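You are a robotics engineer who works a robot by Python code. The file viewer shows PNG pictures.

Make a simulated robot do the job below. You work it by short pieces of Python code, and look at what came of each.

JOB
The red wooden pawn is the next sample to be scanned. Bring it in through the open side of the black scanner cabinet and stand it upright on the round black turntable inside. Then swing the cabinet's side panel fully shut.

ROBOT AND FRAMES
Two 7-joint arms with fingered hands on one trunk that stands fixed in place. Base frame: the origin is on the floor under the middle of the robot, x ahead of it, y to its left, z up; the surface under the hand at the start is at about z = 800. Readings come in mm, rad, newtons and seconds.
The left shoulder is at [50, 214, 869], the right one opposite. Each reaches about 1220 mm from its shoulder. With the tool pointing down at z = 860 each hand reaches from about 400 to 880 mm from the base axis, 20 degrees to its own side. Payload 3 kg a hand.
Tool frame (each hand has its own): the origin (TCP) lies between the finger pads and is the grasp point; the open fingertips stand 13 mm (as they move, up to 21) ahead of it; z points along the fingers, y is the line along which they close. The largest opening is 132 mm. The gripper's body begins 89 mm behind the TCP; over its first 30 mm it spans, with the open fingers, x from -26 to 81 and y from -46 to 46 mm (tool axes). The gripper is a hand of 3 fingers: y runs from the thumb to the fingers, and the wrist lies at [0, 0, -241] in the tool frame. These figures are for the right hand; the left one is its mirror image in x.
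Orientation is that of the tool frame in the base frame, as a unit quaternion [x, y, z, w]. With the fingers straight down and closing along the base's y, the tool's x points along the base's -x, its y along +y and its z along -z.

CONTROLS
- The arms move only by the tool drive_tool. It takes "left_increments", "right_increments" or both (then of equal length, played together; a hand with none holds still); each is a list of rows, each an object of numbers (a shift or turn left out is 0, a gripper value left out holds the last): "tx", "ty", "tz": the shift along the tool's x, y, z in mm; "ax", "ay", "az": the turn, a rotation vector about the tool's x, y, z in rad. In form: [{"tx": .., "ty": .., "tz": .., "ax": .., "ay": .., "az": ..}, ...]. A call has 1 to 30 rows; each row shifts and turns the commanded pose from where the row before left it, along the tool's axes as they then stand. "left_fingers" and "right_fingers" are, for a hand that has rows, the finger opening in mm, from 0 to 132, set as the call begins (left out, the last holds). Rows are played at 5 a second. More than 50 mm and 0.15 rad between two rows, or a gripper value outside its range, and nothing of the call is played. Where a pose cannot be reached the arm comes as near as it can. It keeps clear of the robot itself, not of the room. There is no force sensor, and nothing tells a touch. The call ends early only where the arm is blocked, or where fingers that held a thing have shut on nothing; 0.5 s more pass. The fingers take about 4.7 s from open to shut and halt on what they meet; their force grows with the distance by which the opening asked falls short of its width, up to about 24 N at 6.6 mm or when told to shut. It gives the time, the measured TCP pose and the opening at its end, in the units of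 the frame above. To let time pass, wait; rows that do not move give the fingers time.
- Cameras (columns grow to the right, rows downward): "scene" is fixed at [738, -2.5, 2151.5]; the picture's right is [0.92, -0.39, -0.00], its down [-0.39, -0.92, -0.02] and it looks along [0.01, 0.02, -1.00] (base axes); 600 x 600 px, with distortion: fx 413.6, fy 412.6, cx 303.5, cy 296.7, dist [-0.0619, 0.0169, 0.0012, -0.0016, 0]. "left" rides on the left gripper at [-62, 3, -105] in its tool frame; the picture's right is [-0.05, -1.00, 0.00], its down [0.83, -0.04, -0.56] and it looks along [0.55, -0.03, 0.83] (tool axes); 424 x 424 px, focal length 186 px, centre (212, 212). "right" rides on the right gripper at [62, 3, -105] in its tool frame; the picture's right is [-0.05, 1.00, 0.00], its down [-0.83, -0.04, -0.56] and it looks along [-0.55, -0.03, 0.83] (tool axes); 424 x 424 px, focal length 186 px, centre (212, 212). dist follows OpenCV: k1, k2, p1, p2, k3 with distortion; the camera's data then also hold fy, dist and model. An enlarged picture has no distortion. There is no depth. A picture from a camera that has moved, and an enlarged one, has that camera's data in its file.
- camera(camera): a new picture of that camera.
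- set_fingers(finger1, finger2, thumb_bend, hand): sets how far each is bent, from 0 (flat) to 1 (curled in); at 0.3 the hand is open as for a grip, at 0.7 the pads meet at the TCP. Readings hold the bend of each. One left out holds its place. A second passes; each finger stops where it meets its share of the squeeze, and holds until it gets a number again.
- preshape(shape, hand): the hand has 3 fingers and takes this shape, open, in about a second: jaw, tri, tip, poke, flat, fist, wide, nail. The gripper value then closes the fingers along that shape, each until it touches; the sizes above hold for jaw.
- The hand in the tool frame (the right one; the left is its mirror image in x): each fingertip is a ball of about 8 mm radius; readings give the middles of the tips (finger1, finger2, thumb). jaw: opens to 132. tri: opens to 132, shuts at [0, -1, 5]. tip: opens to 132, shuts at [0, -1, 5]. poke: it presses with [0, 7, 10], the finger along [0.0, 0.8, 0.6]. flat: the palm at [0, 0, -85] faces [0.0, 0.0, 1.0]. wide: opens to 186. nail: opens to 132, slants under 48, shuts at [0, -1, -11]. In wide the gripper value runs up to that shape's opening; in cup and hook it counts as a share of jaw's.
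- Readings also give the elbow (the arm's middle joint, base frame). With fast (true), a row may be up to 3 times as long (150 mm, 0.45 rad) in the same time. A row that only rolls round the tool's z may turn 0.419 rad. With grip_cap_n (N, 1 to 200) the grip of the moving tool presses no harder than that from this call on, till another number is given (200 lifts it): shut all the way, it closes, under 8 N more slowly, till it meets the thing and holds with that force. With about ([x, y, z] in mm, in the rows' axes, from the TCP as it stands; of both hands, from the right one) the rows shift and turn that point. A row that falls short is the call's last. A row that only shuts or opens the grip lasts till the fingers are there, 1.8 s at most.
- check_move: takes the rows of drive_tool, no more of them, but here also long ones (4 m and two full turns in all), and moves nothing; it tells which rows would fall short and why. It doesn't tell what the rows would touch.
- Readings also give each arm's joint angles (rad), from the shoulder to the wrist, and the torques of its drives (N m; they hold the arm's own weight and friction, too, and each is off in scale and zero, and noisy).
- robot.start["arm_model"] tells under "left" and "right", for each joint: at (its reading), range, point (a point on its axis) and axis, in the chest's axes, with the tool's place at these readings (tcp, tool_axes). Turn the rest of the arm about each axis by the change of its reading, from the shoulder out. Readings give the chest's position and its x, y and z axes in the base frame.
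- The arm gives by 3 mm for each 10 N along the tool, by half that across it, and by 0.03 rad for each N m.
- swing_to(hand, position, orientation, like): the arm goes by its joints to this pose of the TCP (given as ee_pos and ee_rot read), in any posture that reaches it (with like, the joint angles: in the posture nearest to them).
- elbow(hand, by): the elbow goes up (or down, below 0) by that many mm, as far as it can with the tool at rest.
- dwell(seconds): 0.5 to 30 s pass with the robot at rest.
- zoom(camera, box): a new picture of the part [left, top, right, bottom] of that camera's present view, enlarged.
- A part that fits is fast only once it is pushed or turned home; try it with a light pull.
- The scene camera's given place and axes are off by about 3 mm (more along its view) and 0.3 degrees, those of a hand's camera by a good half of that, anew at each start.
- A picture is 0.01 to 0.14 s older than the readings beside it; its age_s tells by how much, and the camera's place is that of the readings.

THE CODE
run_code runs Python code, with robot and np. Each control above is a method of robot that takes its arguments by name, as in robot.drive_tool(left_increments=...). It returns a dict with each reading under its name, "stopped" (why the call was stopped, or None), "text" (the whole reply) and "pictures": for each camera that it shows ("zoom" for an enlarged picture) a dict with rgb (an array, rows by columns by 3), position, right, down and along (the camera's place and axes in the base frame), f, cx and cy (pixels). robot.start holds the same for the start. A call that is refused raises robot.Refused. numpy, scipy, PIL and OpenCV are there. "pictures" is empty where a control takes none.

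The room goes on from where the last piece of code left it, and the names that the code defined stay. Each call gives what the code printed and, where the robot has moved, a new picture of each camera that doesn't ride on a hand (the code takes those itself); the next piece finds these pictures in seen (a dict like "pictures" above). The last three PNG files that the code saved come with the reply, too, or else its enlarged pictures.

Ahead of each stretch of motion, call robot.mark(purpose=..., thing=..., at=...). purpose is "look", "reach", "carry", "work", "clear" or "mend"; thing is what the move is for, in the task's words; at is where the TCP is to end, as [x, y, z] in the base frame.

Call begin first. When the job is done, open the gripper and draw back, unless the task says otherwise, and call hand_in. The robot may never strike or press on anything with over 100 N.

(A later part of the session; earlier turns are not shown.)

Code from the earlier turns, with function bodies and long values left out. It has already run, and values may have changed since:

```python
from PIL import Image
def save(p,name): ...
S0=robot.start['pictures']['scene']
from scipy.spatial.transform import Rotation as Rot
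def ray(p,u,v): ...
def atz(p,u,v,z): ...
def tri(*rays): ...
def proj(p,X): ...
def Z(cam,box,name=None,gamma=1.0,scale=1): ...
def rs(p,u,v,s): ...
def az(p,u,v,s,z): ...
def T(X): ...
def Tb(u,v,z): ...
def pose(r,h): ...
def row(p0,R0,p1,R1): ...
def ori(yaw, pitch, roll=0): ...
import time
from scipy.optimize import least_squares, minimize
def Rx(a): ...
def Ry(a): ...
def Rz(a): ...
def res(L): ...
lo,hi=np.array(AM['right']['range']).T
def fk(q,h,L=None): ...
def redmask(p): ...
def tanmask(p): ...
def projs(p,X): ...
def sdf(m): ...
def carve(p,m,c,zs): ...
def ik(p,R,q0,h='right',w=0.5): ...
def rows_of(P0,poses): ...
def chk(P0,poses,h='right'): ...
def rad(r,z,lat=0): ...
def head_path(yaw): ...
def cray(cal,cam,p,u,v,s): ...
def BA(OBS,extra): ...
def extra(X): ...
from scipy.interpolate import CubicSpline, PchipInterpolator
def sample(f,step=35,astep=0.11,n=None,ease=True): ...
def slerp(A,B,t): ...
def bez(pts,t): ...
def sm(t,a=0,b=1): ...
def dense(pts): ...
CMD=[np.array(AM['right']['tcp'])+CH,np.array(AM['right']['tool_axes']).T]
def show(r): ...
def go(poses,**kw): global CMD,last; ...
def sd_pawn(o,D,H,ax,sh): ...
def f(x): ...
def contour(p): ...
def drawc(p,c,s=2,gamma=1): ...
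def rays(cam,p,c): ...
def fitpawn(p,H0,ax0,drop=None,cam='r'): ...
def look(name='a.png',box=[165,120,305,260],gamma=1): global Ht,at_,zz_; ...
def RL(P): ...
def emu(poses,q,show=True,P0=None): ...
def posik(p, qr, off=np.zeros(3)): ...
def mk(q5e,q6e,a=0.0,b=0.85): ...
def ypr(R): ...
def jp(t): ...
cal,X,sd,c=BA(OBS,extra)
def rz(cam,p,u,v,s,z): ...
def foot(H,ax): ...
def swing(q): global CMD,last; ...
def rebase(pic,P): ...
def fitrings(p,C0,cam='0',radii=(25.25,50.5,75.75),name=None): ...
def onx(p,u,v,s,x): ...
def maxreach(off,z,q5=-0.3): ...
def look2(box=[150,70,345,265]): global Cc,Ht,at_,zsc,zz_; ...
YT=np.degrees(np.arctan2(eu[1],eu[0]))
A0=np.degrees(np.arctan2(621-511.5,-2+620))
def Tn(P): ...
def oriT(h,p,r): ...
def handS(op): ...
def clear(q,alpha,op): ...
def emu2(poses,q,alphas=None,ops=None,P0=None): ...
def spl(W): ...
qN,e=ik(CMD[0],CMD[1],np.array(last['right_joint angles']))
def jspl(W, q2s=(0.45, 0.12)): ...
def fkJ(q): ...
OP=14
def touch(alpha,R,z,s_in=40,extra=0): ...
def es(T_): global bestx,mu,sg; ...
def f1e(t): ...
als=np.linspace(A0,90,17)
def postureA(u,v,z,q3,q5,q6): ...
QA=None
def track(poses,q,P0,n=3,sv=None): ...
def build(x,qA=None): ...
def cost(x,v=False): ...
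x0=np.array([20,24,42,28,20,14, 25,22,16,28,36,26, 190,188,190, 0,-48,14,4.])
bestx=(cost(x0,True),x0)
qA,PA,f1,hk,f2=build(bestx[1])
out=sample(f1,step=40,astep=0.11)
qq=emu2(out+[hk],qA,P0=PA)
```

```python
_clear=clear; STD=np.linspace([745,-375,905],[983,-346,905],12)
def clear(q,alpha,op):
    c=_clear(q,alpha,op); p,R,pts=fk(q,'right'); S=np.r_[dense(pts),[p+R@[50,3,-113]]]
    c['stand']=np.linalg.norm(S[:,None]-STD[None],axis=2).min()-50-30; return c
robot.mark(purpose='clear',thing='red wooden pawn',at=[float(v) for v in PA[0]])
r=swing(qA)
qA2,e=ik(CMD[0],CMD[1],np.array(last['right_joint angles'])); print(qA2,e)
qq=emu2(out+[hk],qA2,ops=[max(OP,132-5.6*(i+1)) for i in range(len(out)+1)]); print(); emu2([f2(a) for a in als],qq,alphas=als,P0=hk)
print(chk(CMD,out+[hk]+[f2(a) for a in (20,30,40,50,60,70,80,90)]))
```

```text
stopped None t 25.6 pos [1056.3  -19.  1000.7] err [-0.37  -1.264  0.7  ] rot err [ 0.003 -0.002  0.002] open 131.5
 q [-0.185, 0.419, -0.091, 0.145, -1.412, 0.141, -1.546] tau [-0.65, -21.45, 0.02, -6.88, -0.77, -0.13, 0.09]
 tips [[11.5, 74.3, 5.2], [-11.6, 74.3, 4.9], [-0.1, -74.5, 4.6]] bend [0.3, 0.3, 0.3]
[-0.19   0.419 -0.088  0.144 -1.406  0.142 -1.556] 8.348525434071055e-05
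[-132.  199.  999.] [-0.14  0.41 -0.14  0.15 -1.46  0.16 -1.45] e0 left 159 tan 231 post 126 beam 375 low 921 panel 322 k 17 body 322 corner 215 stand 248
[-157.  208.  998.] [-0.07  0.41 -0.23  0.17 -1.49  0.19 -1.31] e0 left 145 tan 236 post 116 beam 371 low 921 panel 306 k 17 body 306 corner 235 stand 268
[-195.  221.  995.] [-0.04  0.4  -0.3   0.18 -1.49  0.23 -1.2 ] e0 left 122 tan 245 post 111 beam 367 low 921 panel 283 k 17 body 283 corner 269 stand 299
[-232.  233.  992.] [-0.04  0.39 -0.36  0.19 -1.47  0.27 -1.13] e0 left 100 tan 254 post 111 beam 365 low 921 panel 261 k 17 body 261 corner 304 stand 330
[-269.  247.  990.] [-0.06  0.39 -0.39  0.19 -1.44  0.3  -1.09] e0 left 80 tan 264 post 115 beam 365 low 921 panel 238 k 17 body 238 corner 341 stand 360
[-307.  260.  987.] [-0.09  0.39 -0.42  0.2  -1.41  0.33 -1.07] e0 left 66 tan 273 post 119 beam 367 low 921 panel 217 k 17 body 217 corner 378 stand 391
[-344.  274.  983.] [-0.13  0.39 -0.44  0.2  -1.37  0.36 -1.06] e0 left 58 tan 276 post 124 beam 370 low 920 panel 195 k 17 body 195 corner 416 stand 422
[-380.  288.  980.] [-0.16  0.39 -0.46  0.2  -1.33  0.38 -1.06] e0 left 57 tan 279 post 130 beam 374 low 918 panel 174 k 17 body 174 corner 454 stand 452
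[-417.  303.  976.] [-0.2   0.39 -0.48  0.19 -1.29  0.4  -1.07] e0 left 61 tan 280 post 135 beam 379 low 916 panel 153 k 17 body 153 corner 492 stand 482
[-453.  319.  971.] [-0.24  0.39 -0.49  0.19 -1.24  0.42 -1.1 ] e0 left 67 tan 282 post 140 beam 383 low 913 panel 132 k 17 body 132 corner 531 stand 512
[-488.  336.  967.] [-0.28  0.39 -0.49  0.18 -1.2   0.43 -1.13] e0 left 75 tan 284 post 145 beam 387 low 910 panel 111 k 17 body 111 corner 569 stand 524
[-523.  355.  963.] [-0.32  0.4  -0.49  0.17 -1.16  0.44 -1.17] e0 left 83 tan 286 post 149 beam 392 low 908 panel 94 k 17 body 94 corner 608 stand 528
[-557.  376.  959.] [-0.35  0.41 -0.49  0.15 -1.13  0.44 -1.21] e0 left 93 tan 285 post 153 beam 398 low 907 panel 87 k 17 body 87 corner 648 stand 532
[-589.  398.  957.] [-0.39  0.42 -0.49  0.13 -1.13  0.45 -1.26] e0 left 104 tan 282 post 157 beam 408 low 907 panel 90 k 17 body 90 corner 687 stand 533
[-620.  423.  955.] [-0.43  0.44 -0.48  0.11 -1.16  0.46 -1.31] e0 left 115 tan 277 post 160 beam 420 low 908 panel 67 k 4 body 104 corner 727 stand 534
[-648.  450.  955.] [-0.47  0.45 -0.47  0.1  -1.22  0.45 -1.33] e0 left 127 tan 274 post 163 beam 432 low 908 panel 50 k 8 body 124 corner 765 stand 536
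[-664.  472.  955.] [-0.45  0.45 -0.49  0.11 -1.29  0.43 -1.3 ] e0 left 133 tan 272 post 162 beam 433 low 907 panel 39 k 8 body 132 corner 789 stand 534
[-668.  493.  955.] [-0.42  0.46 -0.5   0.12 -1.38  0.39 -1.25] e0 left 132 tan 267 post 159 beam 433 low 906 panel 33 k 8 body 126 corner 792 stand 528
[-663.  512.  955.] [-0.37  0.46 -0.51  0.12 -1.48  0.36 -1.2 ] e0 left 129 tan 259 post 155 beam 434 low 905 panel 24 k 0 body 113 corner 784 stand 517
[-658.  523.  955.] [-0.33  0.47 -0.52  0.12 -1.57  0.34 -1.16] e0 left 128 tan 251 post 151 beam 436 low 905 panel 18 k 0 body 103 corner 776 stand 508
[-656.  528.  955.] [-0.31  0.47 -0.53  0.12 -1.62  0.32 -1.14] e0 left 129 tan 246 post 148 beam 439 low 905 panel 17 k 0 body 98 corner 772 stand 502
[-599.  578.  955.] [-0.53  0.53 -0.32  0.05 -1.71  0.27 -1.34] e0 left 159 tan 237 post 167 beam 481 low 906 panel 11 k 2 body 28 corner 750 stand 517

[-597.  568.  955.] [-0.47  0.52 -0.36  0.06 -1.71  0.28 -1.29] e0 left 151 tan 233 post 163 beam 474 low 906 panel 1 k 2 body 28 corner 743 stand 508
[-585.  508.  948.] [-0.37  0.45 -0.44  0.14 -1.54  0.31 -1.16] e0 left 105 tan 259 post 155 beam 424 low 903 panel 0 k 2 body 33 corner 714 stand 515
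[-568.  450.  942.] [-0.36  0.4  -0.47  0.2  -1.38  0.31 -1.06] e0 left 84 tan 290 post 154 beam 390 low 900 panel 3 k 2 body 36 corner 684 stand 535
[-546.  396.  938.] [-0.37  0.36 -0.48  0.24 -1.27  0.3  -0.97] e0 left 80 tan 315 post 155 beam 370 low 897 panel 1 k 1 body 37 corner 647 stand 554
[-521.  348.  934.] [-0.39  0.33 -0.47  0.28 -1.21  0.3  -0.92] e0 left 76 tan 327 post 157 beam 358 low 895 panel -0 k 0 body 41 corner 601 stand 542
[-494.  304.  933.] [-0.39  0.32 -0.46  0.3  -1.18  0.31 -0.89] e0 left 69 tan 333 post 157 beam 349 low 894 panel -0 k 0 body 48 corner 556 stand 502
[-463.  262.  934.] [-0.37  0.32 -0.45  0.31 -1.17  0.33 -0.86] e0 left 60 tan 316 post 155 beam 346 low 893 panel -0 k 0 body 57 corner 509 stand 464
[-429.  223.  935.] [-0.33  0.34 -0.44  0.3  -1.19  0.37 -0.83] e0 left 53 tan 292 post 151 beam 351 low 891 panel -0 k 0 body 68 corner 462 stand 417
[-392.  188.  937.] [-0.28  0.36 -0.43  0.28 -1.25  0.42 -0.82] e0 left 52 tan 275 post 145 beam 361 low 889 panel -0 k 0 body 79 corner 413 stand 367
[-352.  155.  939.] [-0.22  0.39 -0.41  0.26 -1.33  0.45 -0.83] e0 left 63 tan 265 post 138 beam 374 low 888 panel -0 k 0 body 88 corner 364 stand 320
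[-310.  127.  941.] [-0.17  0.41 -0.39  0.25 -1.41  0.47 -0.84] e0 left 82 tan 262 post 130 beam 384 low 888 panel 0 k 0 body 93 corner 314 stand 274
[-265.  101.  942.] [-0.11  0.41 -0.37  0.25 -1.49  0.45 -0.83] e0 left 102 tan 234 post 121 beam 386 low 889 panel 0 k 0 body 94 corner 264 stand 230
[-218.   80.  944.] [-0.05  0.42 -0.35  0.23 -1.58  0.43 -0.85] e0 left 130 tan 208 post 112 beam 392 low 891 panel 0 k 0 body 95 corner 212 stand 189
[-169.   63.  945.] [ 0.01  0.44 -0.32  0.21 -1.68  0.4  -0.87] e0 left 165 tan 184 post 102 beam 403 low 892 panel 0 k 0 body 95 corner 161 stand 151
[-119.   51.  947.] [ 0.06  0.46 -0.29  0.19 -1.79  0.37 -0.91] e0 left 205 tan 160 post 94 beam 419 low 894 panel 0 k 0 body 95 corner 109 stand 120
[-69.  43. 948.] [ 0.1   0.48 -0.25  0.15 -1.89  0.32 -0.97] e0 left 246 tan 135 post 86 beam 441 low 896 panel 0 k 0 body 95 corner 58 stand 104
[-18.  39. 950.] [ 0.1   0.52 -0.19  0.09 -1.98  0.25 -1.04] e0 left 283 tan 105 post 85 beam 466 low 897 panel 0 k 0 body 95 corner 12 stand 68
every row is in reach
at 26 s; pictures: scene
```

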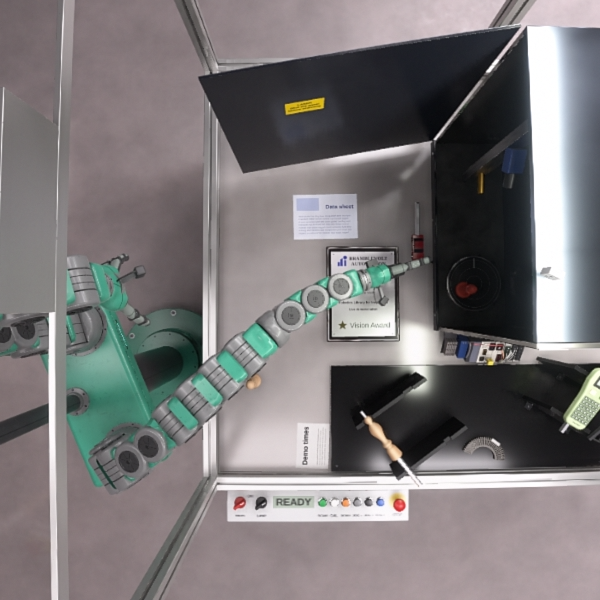

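```python
robot.mark(purpose='reach',thing="cabinet's side panel",at=[float(v) for v in hk[0]])
r=go(out,right_fingers=OP,grip_cap_n=200)
R5=robot.camera(camera='right')['pictures']['right']; Image.fromarray((255*(R5['rgb']/255.)**0.7).astype(np.uint8)).resize((848,848),Image.LANCZOS).save('a.png')
zp=Z('scene',[170,80,310,220],'b.png',gamma=0.6,scale=1.5)
for z in (838.6,900,955,1000,1050): print(z,2*proj(R5,Tb(-620,511.5,z)))
```

```text
stopped None t 30.5 pos [691.3 497.6 955.6] err [-1.16   0.034  0.619] rot err [ 0.002 -0.     0.001] open 13.5
 q [-0.323, 0.463, -0.52, 0.126, -1.616, 0.323, -1.119] tau [0.24, -15.96, 1.27, -6.21, -1.57, 0.62, 0.06]
 tips [[12.0, 14.8, 5.2], [-11.3, 14.6, 5.1], [-0.2, -15.7, 4.4]] bend [0.66, 0.66, 0.66]
838.6 [780.458 243.985]
900 [588.779 256.988]
955 [413.012 268.912]
1000 [266.25  278.867]
1050 [ 99.967 290.148]
at 31 s; pictures: scene, a.png, b.png
```

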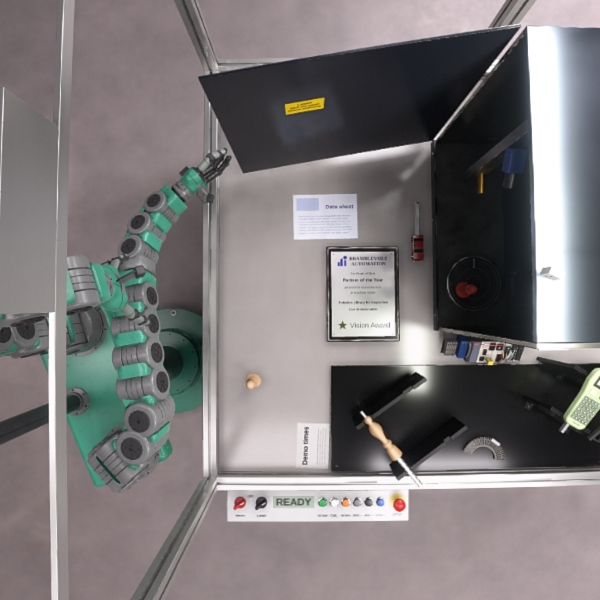

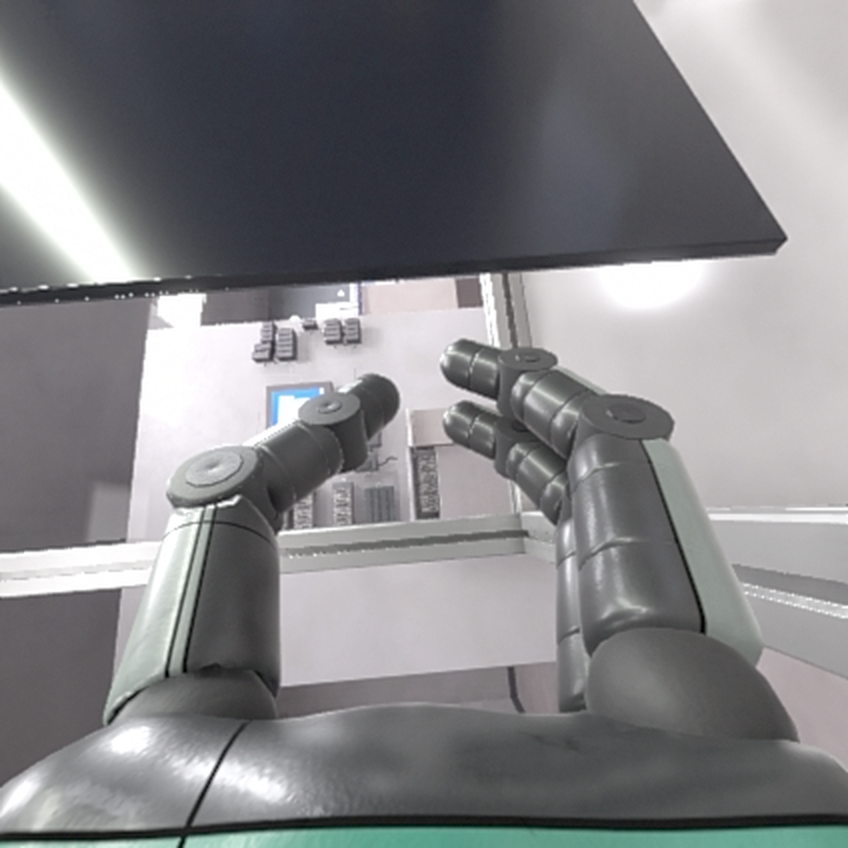

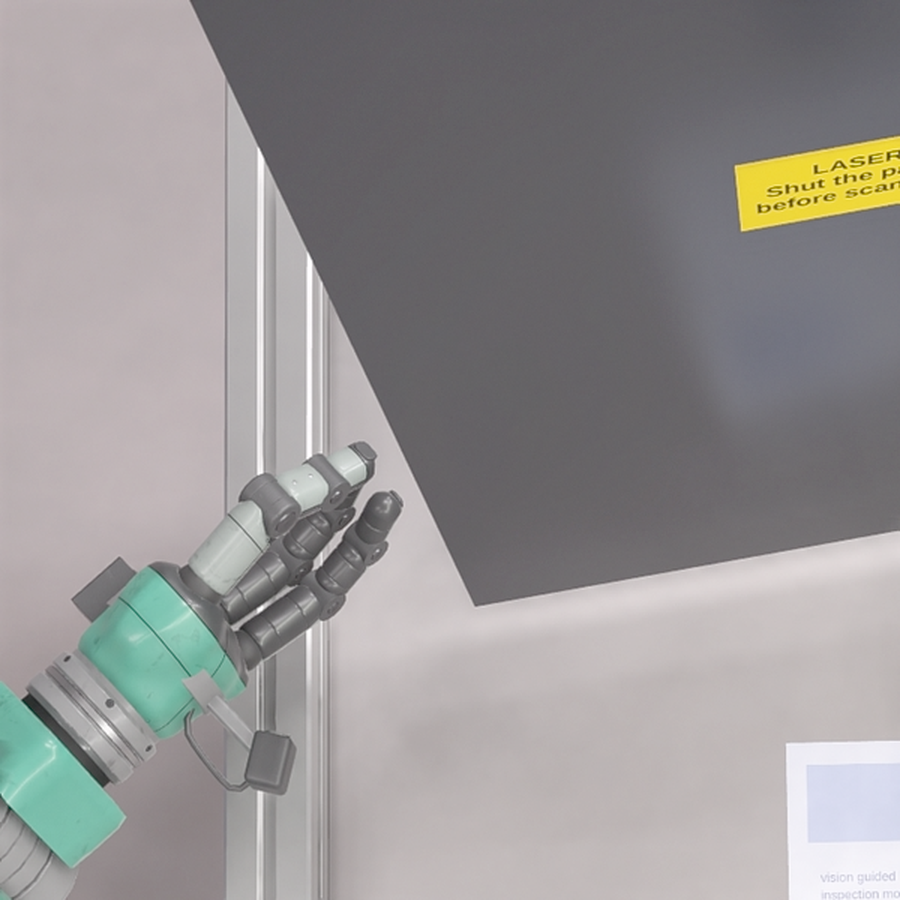

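```python
def nr(a): return a[0],a[1]/np.linalg.norm(a[1])
Xc,e=tri(nr(cray(cal,'s',zp,476,606,1.5)),nr(cray(cal,'0',R5,787,239,2))); print('inner corner',T(Xc),e,'outer',T(rz('0',R5,776,253,2,Xc[2])))
pa=CMD[0].copy(); ins=[(pa+(hk[0]-pa)*s,hk[1]) for s in (0.15,0.5,0.85,1)]
w=np.r_[0.25,0.3,0.5,0.75,np.ones(20),0.85,0.7,0.55,0.4,0.25]; al_=A0-0.9+np.cumsum(w)/w.sum()*(86-A0+0.9)
sweep=[f2(max(a,A0),extra=max(0,(A0-a)*10.9)) for a in al_]
print(max(np.linalg.norm(a[0]-b[0]) for a,b in zip(sweep,sweep[1:])),max(np.linalg.norm(Rot.from_matrix(a[1].T@b[1]).as_rotvec()) for a,b in zip(sweep,sweep[1:])))
t=chk(CMD,ins[-1:]+sweep); print(t)
if t.startswith('every') and np.linalg.norm(T(Xc)[:2]-[-620,509])<6:
    go(ins)
    Z('right',[0,100,424,424],'b.png',gamma=0.7,scale=1.5)
    if last['stopped'] is None:
        robot.mark(purpose='work',thing="cabinet's side panel",at=[float(v) for v in f2(90)[0]])
        go(sweep)
    R6=robot.camera(camera='right')['pictures']['right']; Image.fromarray((255*(R6['rgb']/255.)**0.7).astype(np.uint8)).resize((848,848),Image.LANCZOS).save('a.png')
    zp=Z('scene',[390,220,560,390],'c.png',gamma=0.6,scale=1.5)
```

```text
inner corner [-618.999  509.893  837.605] [0.3632156920068569, 0.36321569200688986] outer [-620.826  514.55   837.605]
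38.03996445415277 0.08596080064974135
every row is in reach
stopped None t 31.8 pos [763.9 520.  955.2] err [-0.862 -1.384  0.219] rot err [-0.002  0.002  0.001] open 13.5
 q [-0.534, 0.527, -0.314, 0.058, -1.71, 0.272, -1.309] tau [-0.1, -19.99, 0.54, -8.66, -1.48, 0.16, 0.06]
 tips [[12.0, 14.8, 5.2], [-11.3, 14.6, 5.1], [-0.2, -15.7, 4.4]] bend [0.66, 0.66, 0.66]
stopped None t 38.0 pos [1053.6 -185.7  947.9] err [ 0.247 -2.79  -0.471] rot err [-0.002 -0.003 -0.001] open 14.0
 q [0.126, 0.496, -0.258, 0.129, -1.906, 0.309, -0.997] tau [-0.1, -20.52, 0.32, -8.05, -1.44, 0.61, 0.06]
 tips [[12.0, 14.8, 5.2], [-11.3, 14.6, 5.1], [-0.2, -15.7, 4.4]] bend [0.66, 0.66, 0.66]
at 38 s; pictures: scene, b.png, a.png, c.png
```

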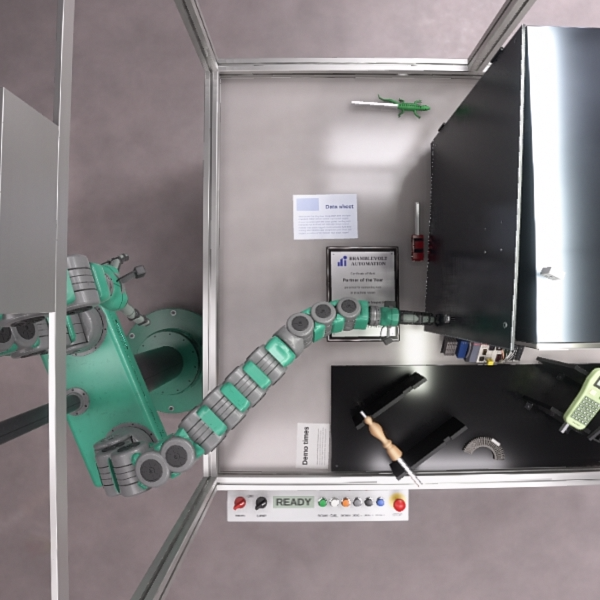

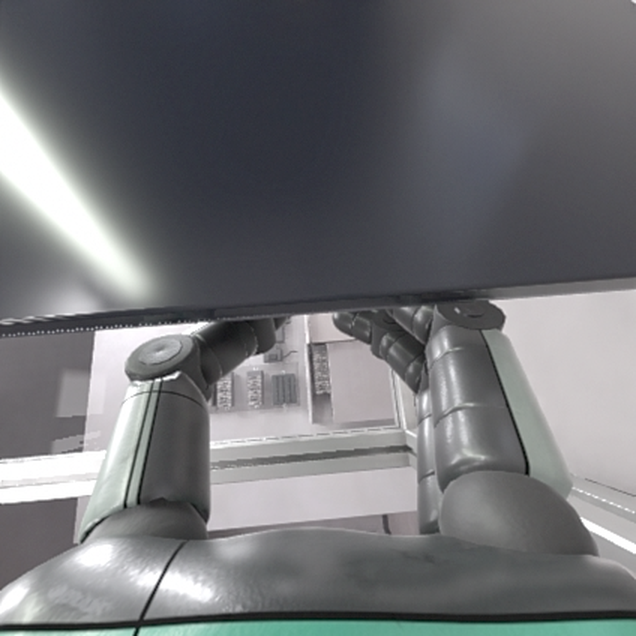

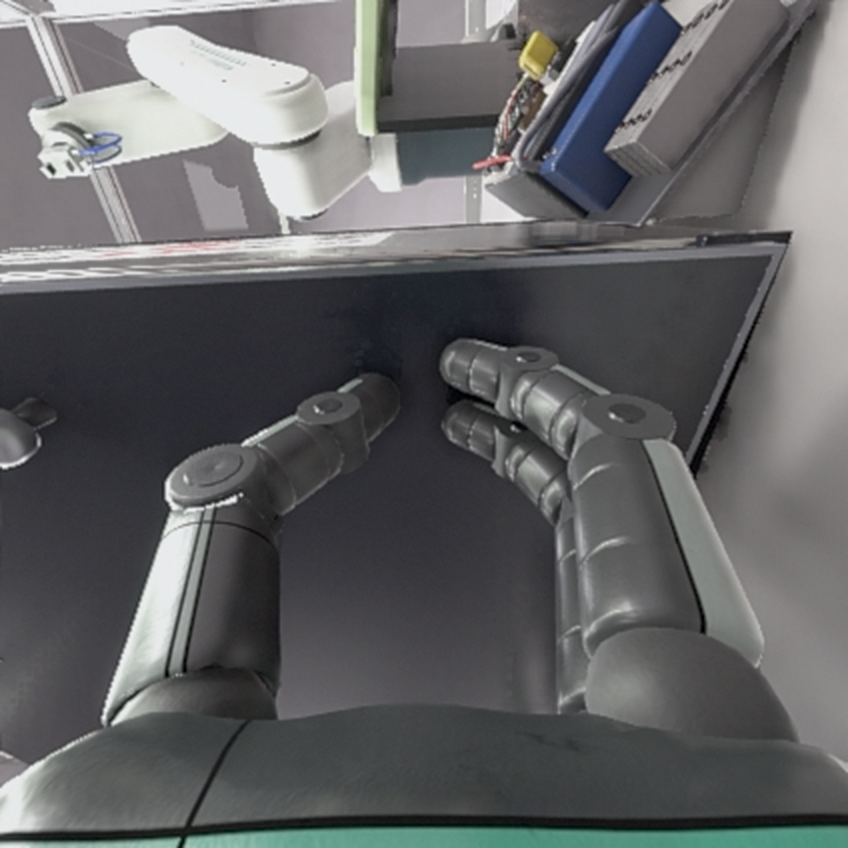

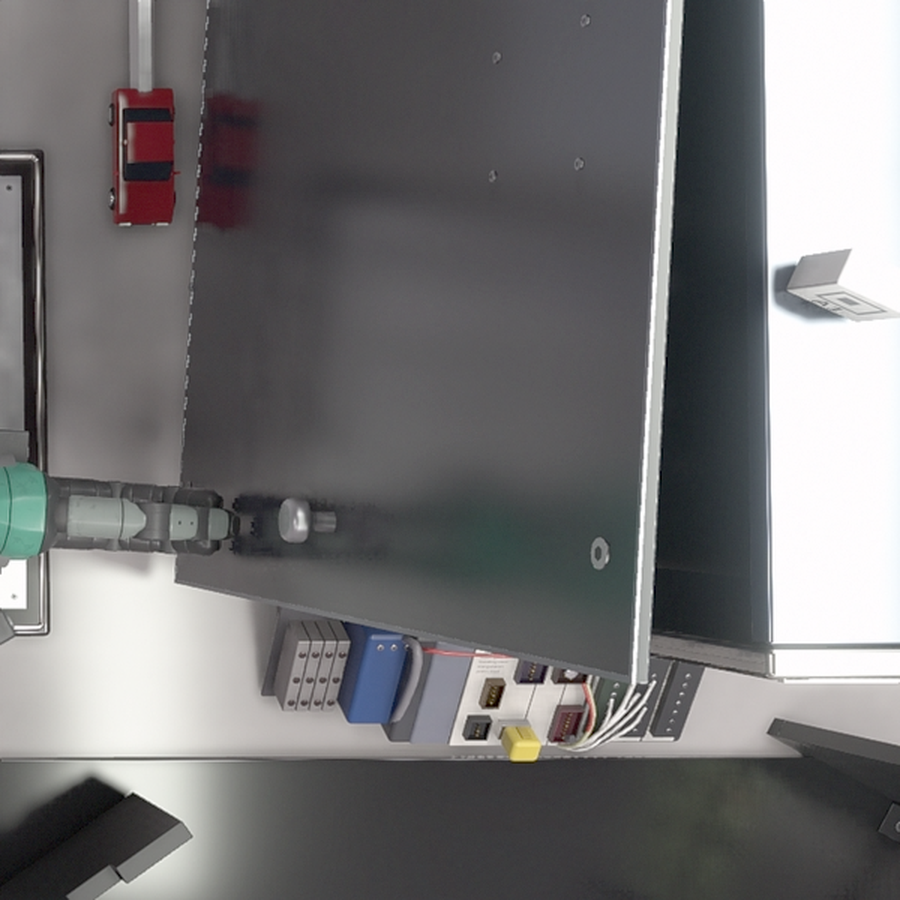

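```python
zg=Z('scene',[480,290,580,390],'a.png',gamma=0.6,scale=1.5)
zh=Z('scene',[480,0,580,100],'b.png',gamma=0.6,scale=1.5)
print(T(CMD[0]),T(last['right_ee_pos']))
for n,u,v in (('outer',631,683),('inner',647,684),('post',772,677),('roof',772,642)): print(n,T(rz('s',zp,u,v,1.5,1402)))
print('bottom outer',T(rz('s',zp,175,582,1.5,838)),T(rz('0',R6,786,243,2,838)))
```

```text
[-58.791  41.55  948.371] [-57.479  39.076 947.9  ]
outer [ -43.495   -0.082 1402.   ]
inner [ -37.823   -0.453 1402.   ]
post [   6.556    1.902 1402.   ]
roof [   6.738   14.319 1402.   ]
bottom outer [-42.533   0.146 838.   ] [-41.432   0.061 838.   ]
at 38 s; pictures: a.png, b.png
```

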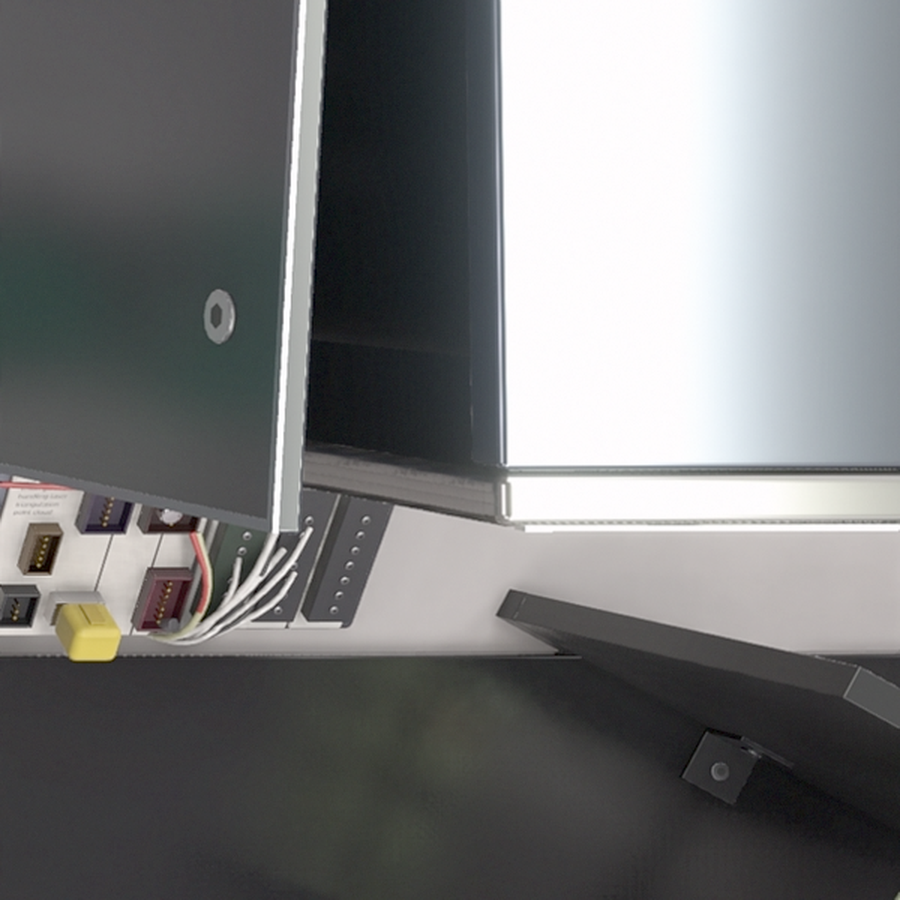

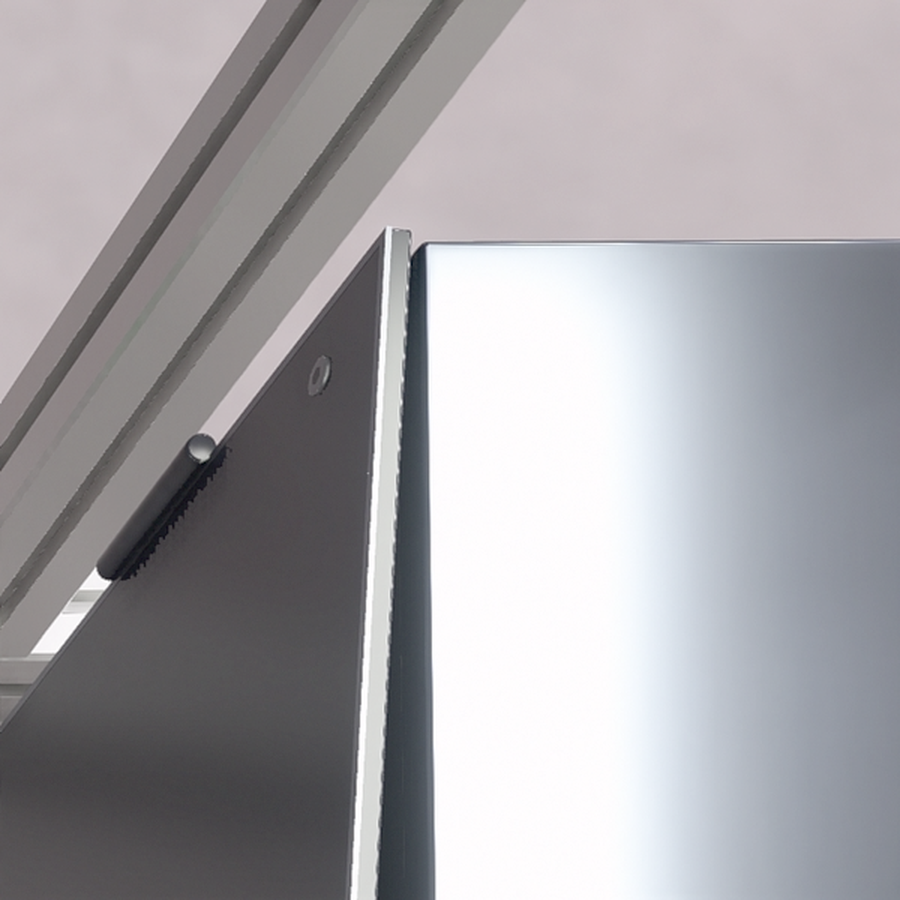

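```python
pa,Ra=CMD[0].copy(),CMD[1].copy(); pb=Tb(-15.5,40,949); Rb=f2(90)[1]
ps=[(pa+(pb-pa)*s,slerp(Ra,Rb,min(1,s*1.1))) for s in (0.1,0.3,0.52,0.71,0.85,0.94,1)]
emu2(ps,np.array(last['right_joint angles']),alphas=[90]*7); t=chk(CMD,ps); print(t)
if t.startswith('every'):
    robot.mark(purpose='work',thing="cabinet's side panel",at=[float(v) for v in pb])
    go(ps); print(T(last['right_ee_pos']))
    zg=Z('scene',[480,290,580,390],'a.png',gamma=0.6,scale=1.5)
    zh=Z('scene',[480,0,580,100],'b.png',gamma=0.6,scale=1.5)
    zk=Z('right',[290,70,424,204],'c.png',gamma=0.6,scale=2)
```

```text
[-54.  41. 948.] [ 0.13  0.5  -0.26  0.13 -1.91  0.3  -1.  ] e0 left 263 tan 124 post 81 beam 451 low 896 panel 36 k 4 body 128 corner 44 stand 95
[-46.  41. 949.] [ 0.13  0.5  -0.25  0.12 -1.93  0.29 -1.01] e0 left 270 tan 119 post 80 beam 455 low 896 panel 27 k 4 body 120 corner 35 stand 89
[-36.  41. 949.] [ 0.13  0.51 -0.24  0.11 -1.94  0.28 -1.03] e0 left 277 tan 114 post 80 beam 459 low 896 panel 18 k 4 body 112 corner 27 stand 82
[-28.  40. 949.] [ 0.13  0.52 -0.22  0.1  -1.95  0.26 -1.04] e0 left 283 tan 109 post 80 beam 463 low 897 panel 10 k 4 body 104 corner 20 stand 75
[-22.  40. 949.] [ 0.12  0.52 -0.21  0.09 -1.96  0.25 -1.06] e0 left 283 tan 104 post 81 beam 466 low 897 panel 4 k 0 body 98 corner 15 stand 71
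[-18.  40. 949.] [ 0.11  0.53 -0.2   0.08 -1.96  0.25 -1.07] e0 left 283 tan 101 post 82 beam 468 low 897 panel -0 k 0 body 94 corner 13 stand 68
[-15.  40. 949.] [ 0.1   0.53 -0.19  0.08 -1.96  0.24 -1.08] e0 left 283 tan 98 post 84 beam 470 low 897 panel -3 k 0 body 92 corner 11 stand 67
every row is in reach
stopped None t 39.7 pos [1092.8 -201.9  948.5] err [ 0.169 -0.719 -0.5  ] rot err [-0.003 -0.    -0.004] open 14.1
 q [0.101, 0.529, -0.194, 0.077, -1.958, 0.244, -1.08] tau [1.03, -20.75, 0.84, -7.45, -1.26, -0.03, 0.02]
 tips [[12.1, 14.0, 4.9], [-11.3, 14.6, 5.1], [-0.2, -15.7, 4.4]] bend [0.66, 0.66, 0.66]
[-15.064  39.404 948.5  ]
at 40 s; pictures: scene, a.png, b.png, c.png
```

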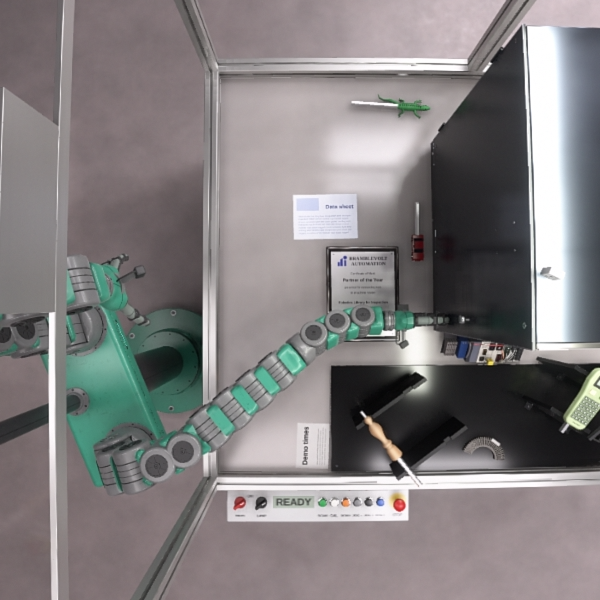

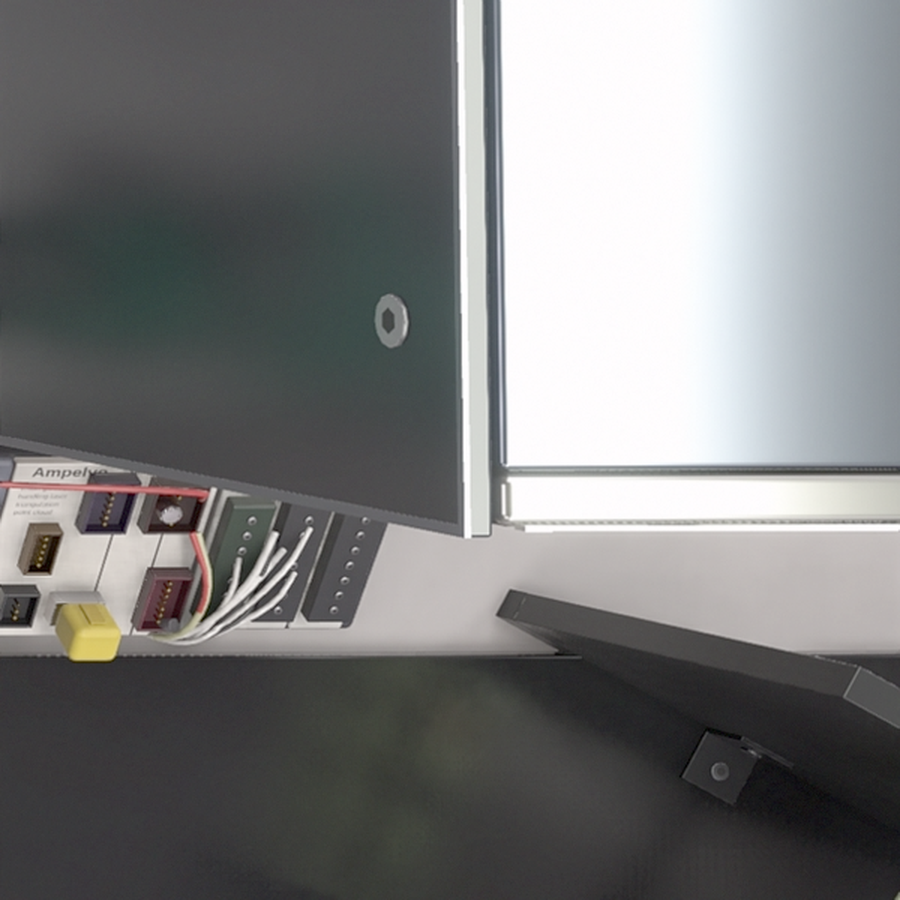

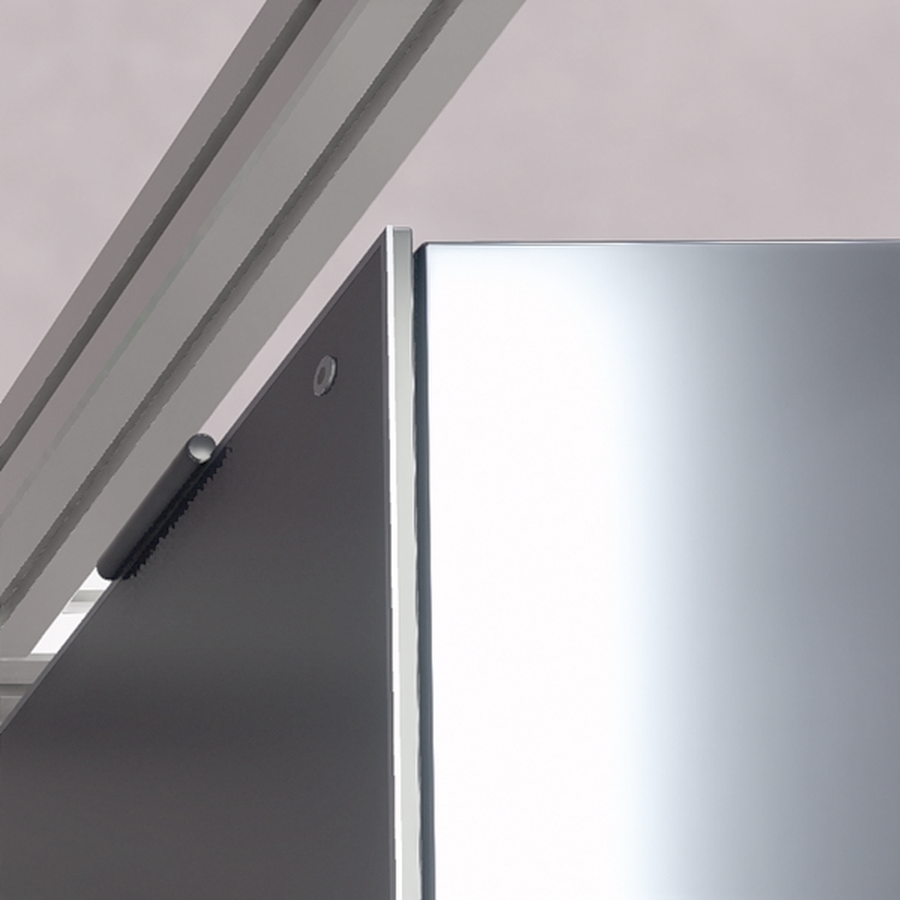

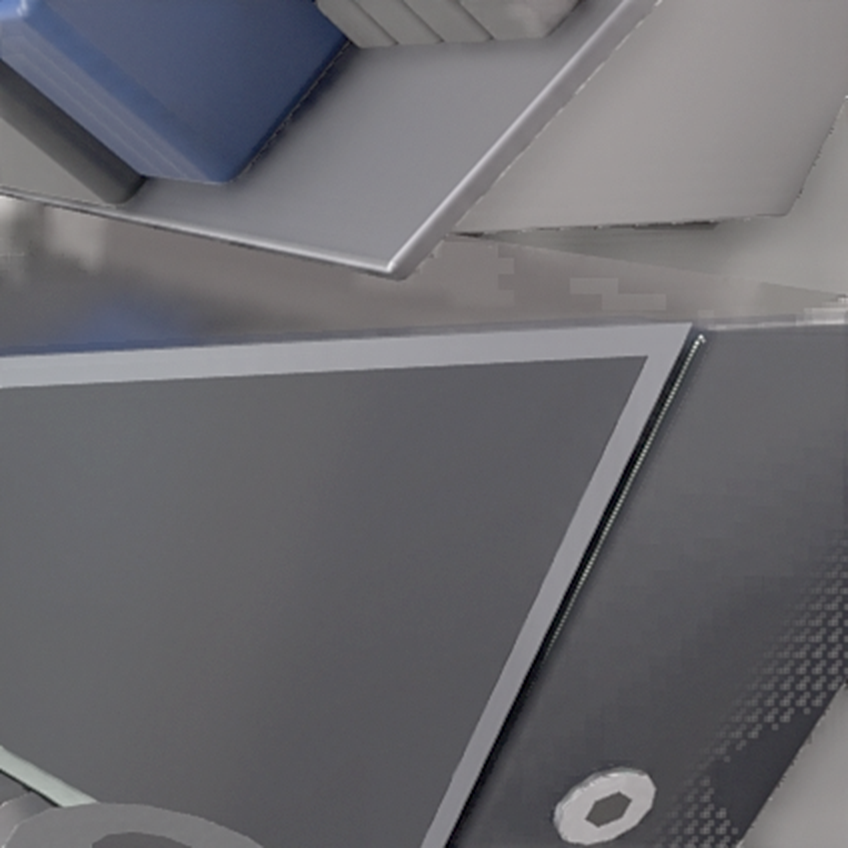

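```python
pa,Ra=CMD[0].copy(),CMD[1].copy(); pb=Tb(-175,65,975)
ps=sample(lambda t:(bez([pa,Tb(-90,42,950),pb],t),Ra),step=22)
emu2(ps,np.array(last['right_joint angles']),alphas=[90]*len(ps),ops=[132]*len(ps)); t=chk(CMD,ps); print(t)
if t.startswith('every'):
    robot.mark(purpose='clear',thing="cabinet's side panel",at=[float(v) for v in pb])
    go(ps,right_fingers=132); time.sleep(3)
    r=robot.dwell(seconds=1); print(r['right_opening'],T(r['right_ee_pos']))
    zg2=Z('scene',[480,290,580,390],'a.png',gamma=0.6,scale=1.5)
    S1=robot.camera(camera='scene')['pictures']['scene']
    Image.fromarray(np.hstack([S0['rgb'],S1['rgb']])).resize((1800,900),Image.LANCZOS).save('b.png')
    zt=Z('scene',[220,335,320,435],'c.png',scale=1.5)
```

```text
[-22.  40. 949.] [ 0.13  0.52 -0.22  0.09 -1.97  0.25 -1.05] e0 left 283 tan 106 post 80 beam 465 low 867 panel 4 k 0 body 99 corner 15 stand 70
[-36.  41. 950.] [ 0.17  0.5  -0.26  0.11 -1.97  0.27 -0.99] e0 left 282 tan 118 post 73 beam 456 low 867 panel 17 k 0 body 112 corner 26 stand 78
[-56.  43. 951.] [ 0.21  0.48 -0.31  0.14 -1.96  0.28 -0.92] e0 left 268 tan 132 post 67 beam 440 low 869 panel 38 k 0 body 133 corner 45 stand 90
[-77.  45. 954.] [ 0.24  0.46 -0.34  0.17 -1.93  0.3  -0.86] e0 left 251 tan 144 post 65 beam 423 low 871 panel 58 k 0 body 153 corner 65 stand 102
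[-97.  48. 957.] [ 0.25  0.44 -0.38  0.19 -1.9   0.31 -0.81] e0 left 232 tan 151 post 65 beam 408 low 874 panel 78 k 0 body 173 corner 85 stand 115
[-117.   51.  960.] [ 0.24  0.42 -0.4   0.22 -1.86  0.31 -0.76] e0 left 211 tan 158 post 67 beam 394 low 878 panel 98 k 0 body 193 corner 105 stand 124
[-136.   56.  965.] [ 0.24  0.4  -0.42  0.23 -1.81  0.32 -0.72] e0 left 191 tan 164 post 70 beam 381 low 882 panel 118 k 0 body 213 corner 125 stand 135
[-156.   60.  970.] [ 0.22  0.38 -0.44  0.25 -1.77  0.32 -0.68] e0 left 170 tan 171 post 74 beam 370 low 887 panel 137 k 0 body 232 corner 145 stand 148
[-169.   63.  973.] [ 0.2   0.37 -0.45  0.26 -1.74  0.32 -0.66] e0 left 156 tan 176 post 78 beam 363 low 891 panel 150 k 0 body 245 corner 158 stand 157
[-175.   65.  975.] [ 0.19  0.37 -0.46  0.27 -1.72  0.32 -0.65] e0 left 150 tan 179 post 80 beam 359 low 893 panel 156 k 0 body 251 corner 164 stand 162
every row is in reach
stopped None t 42.2 pos [ 955.3 -115.8  973.8] err [-0.124  0.295 -1.2  ] rot err [-0.002 -0.001 -0.003] open 130.9
 q [0.201, 0.368, -0.463, 0.265, -1.719, 0.321, -0.66] tau [-0.71, -17.34, 2.78, -5.51, -0.95, 0.84, 0.08]
 tips [[11.7, 73.7, 4.4], [-11.5, 74.2, 5.5], [-0.6, -75.1, 3.8]] bend [0.3, 0.3, 0.31]
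130.9 [-175.282   65.092  973.9  ]
at 43 s; pictures: scene, a.png, b.png, c.png
```

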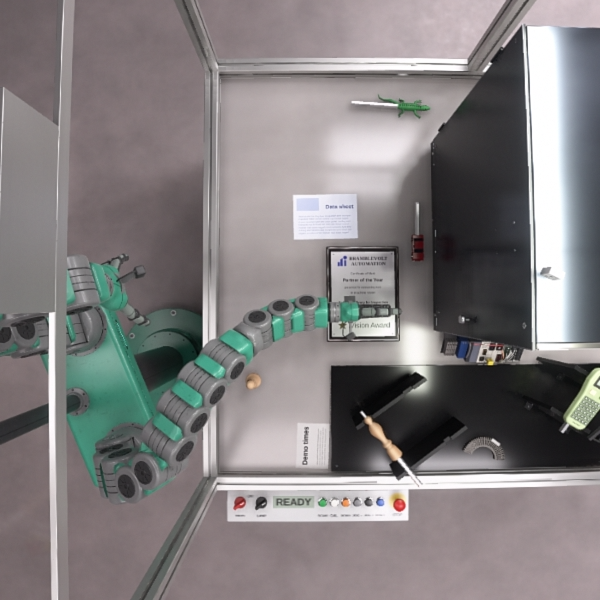

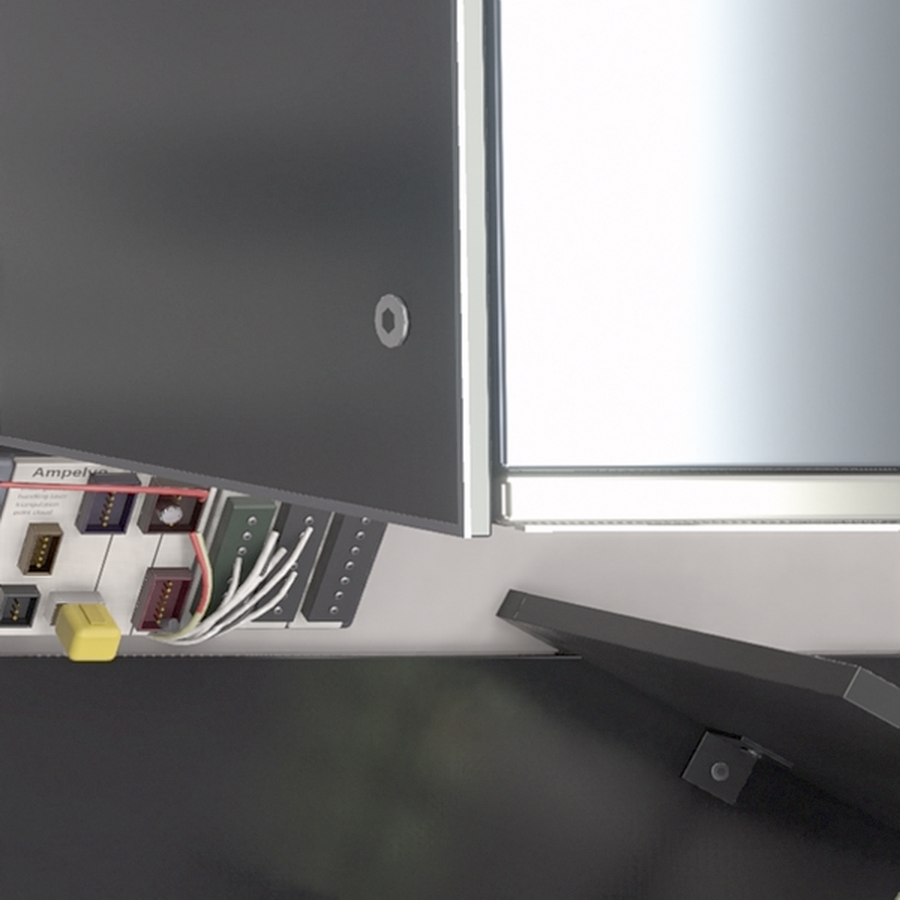

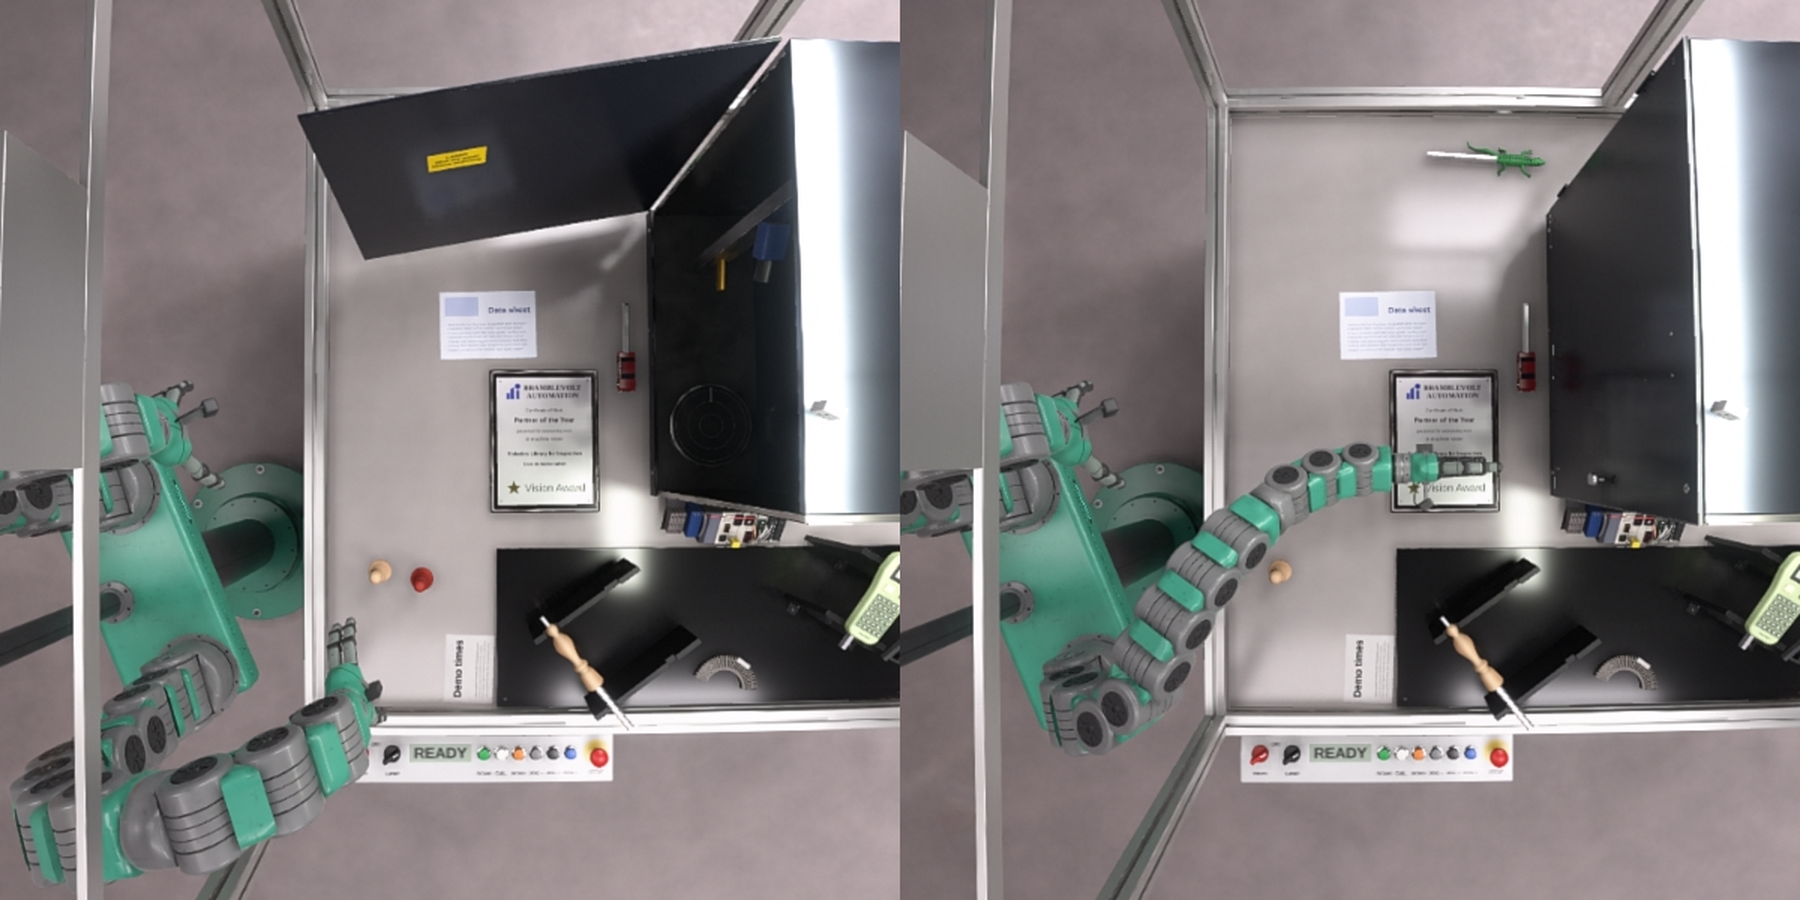

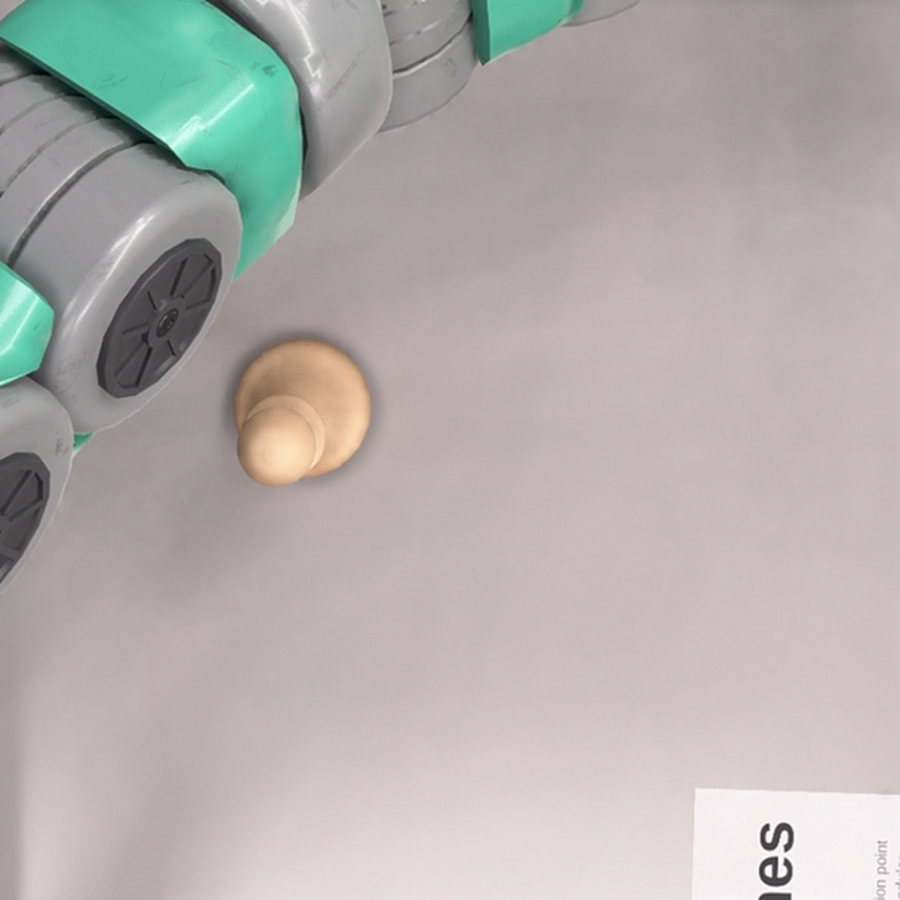

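Request:
hand_in()

```text
Handed in.
```

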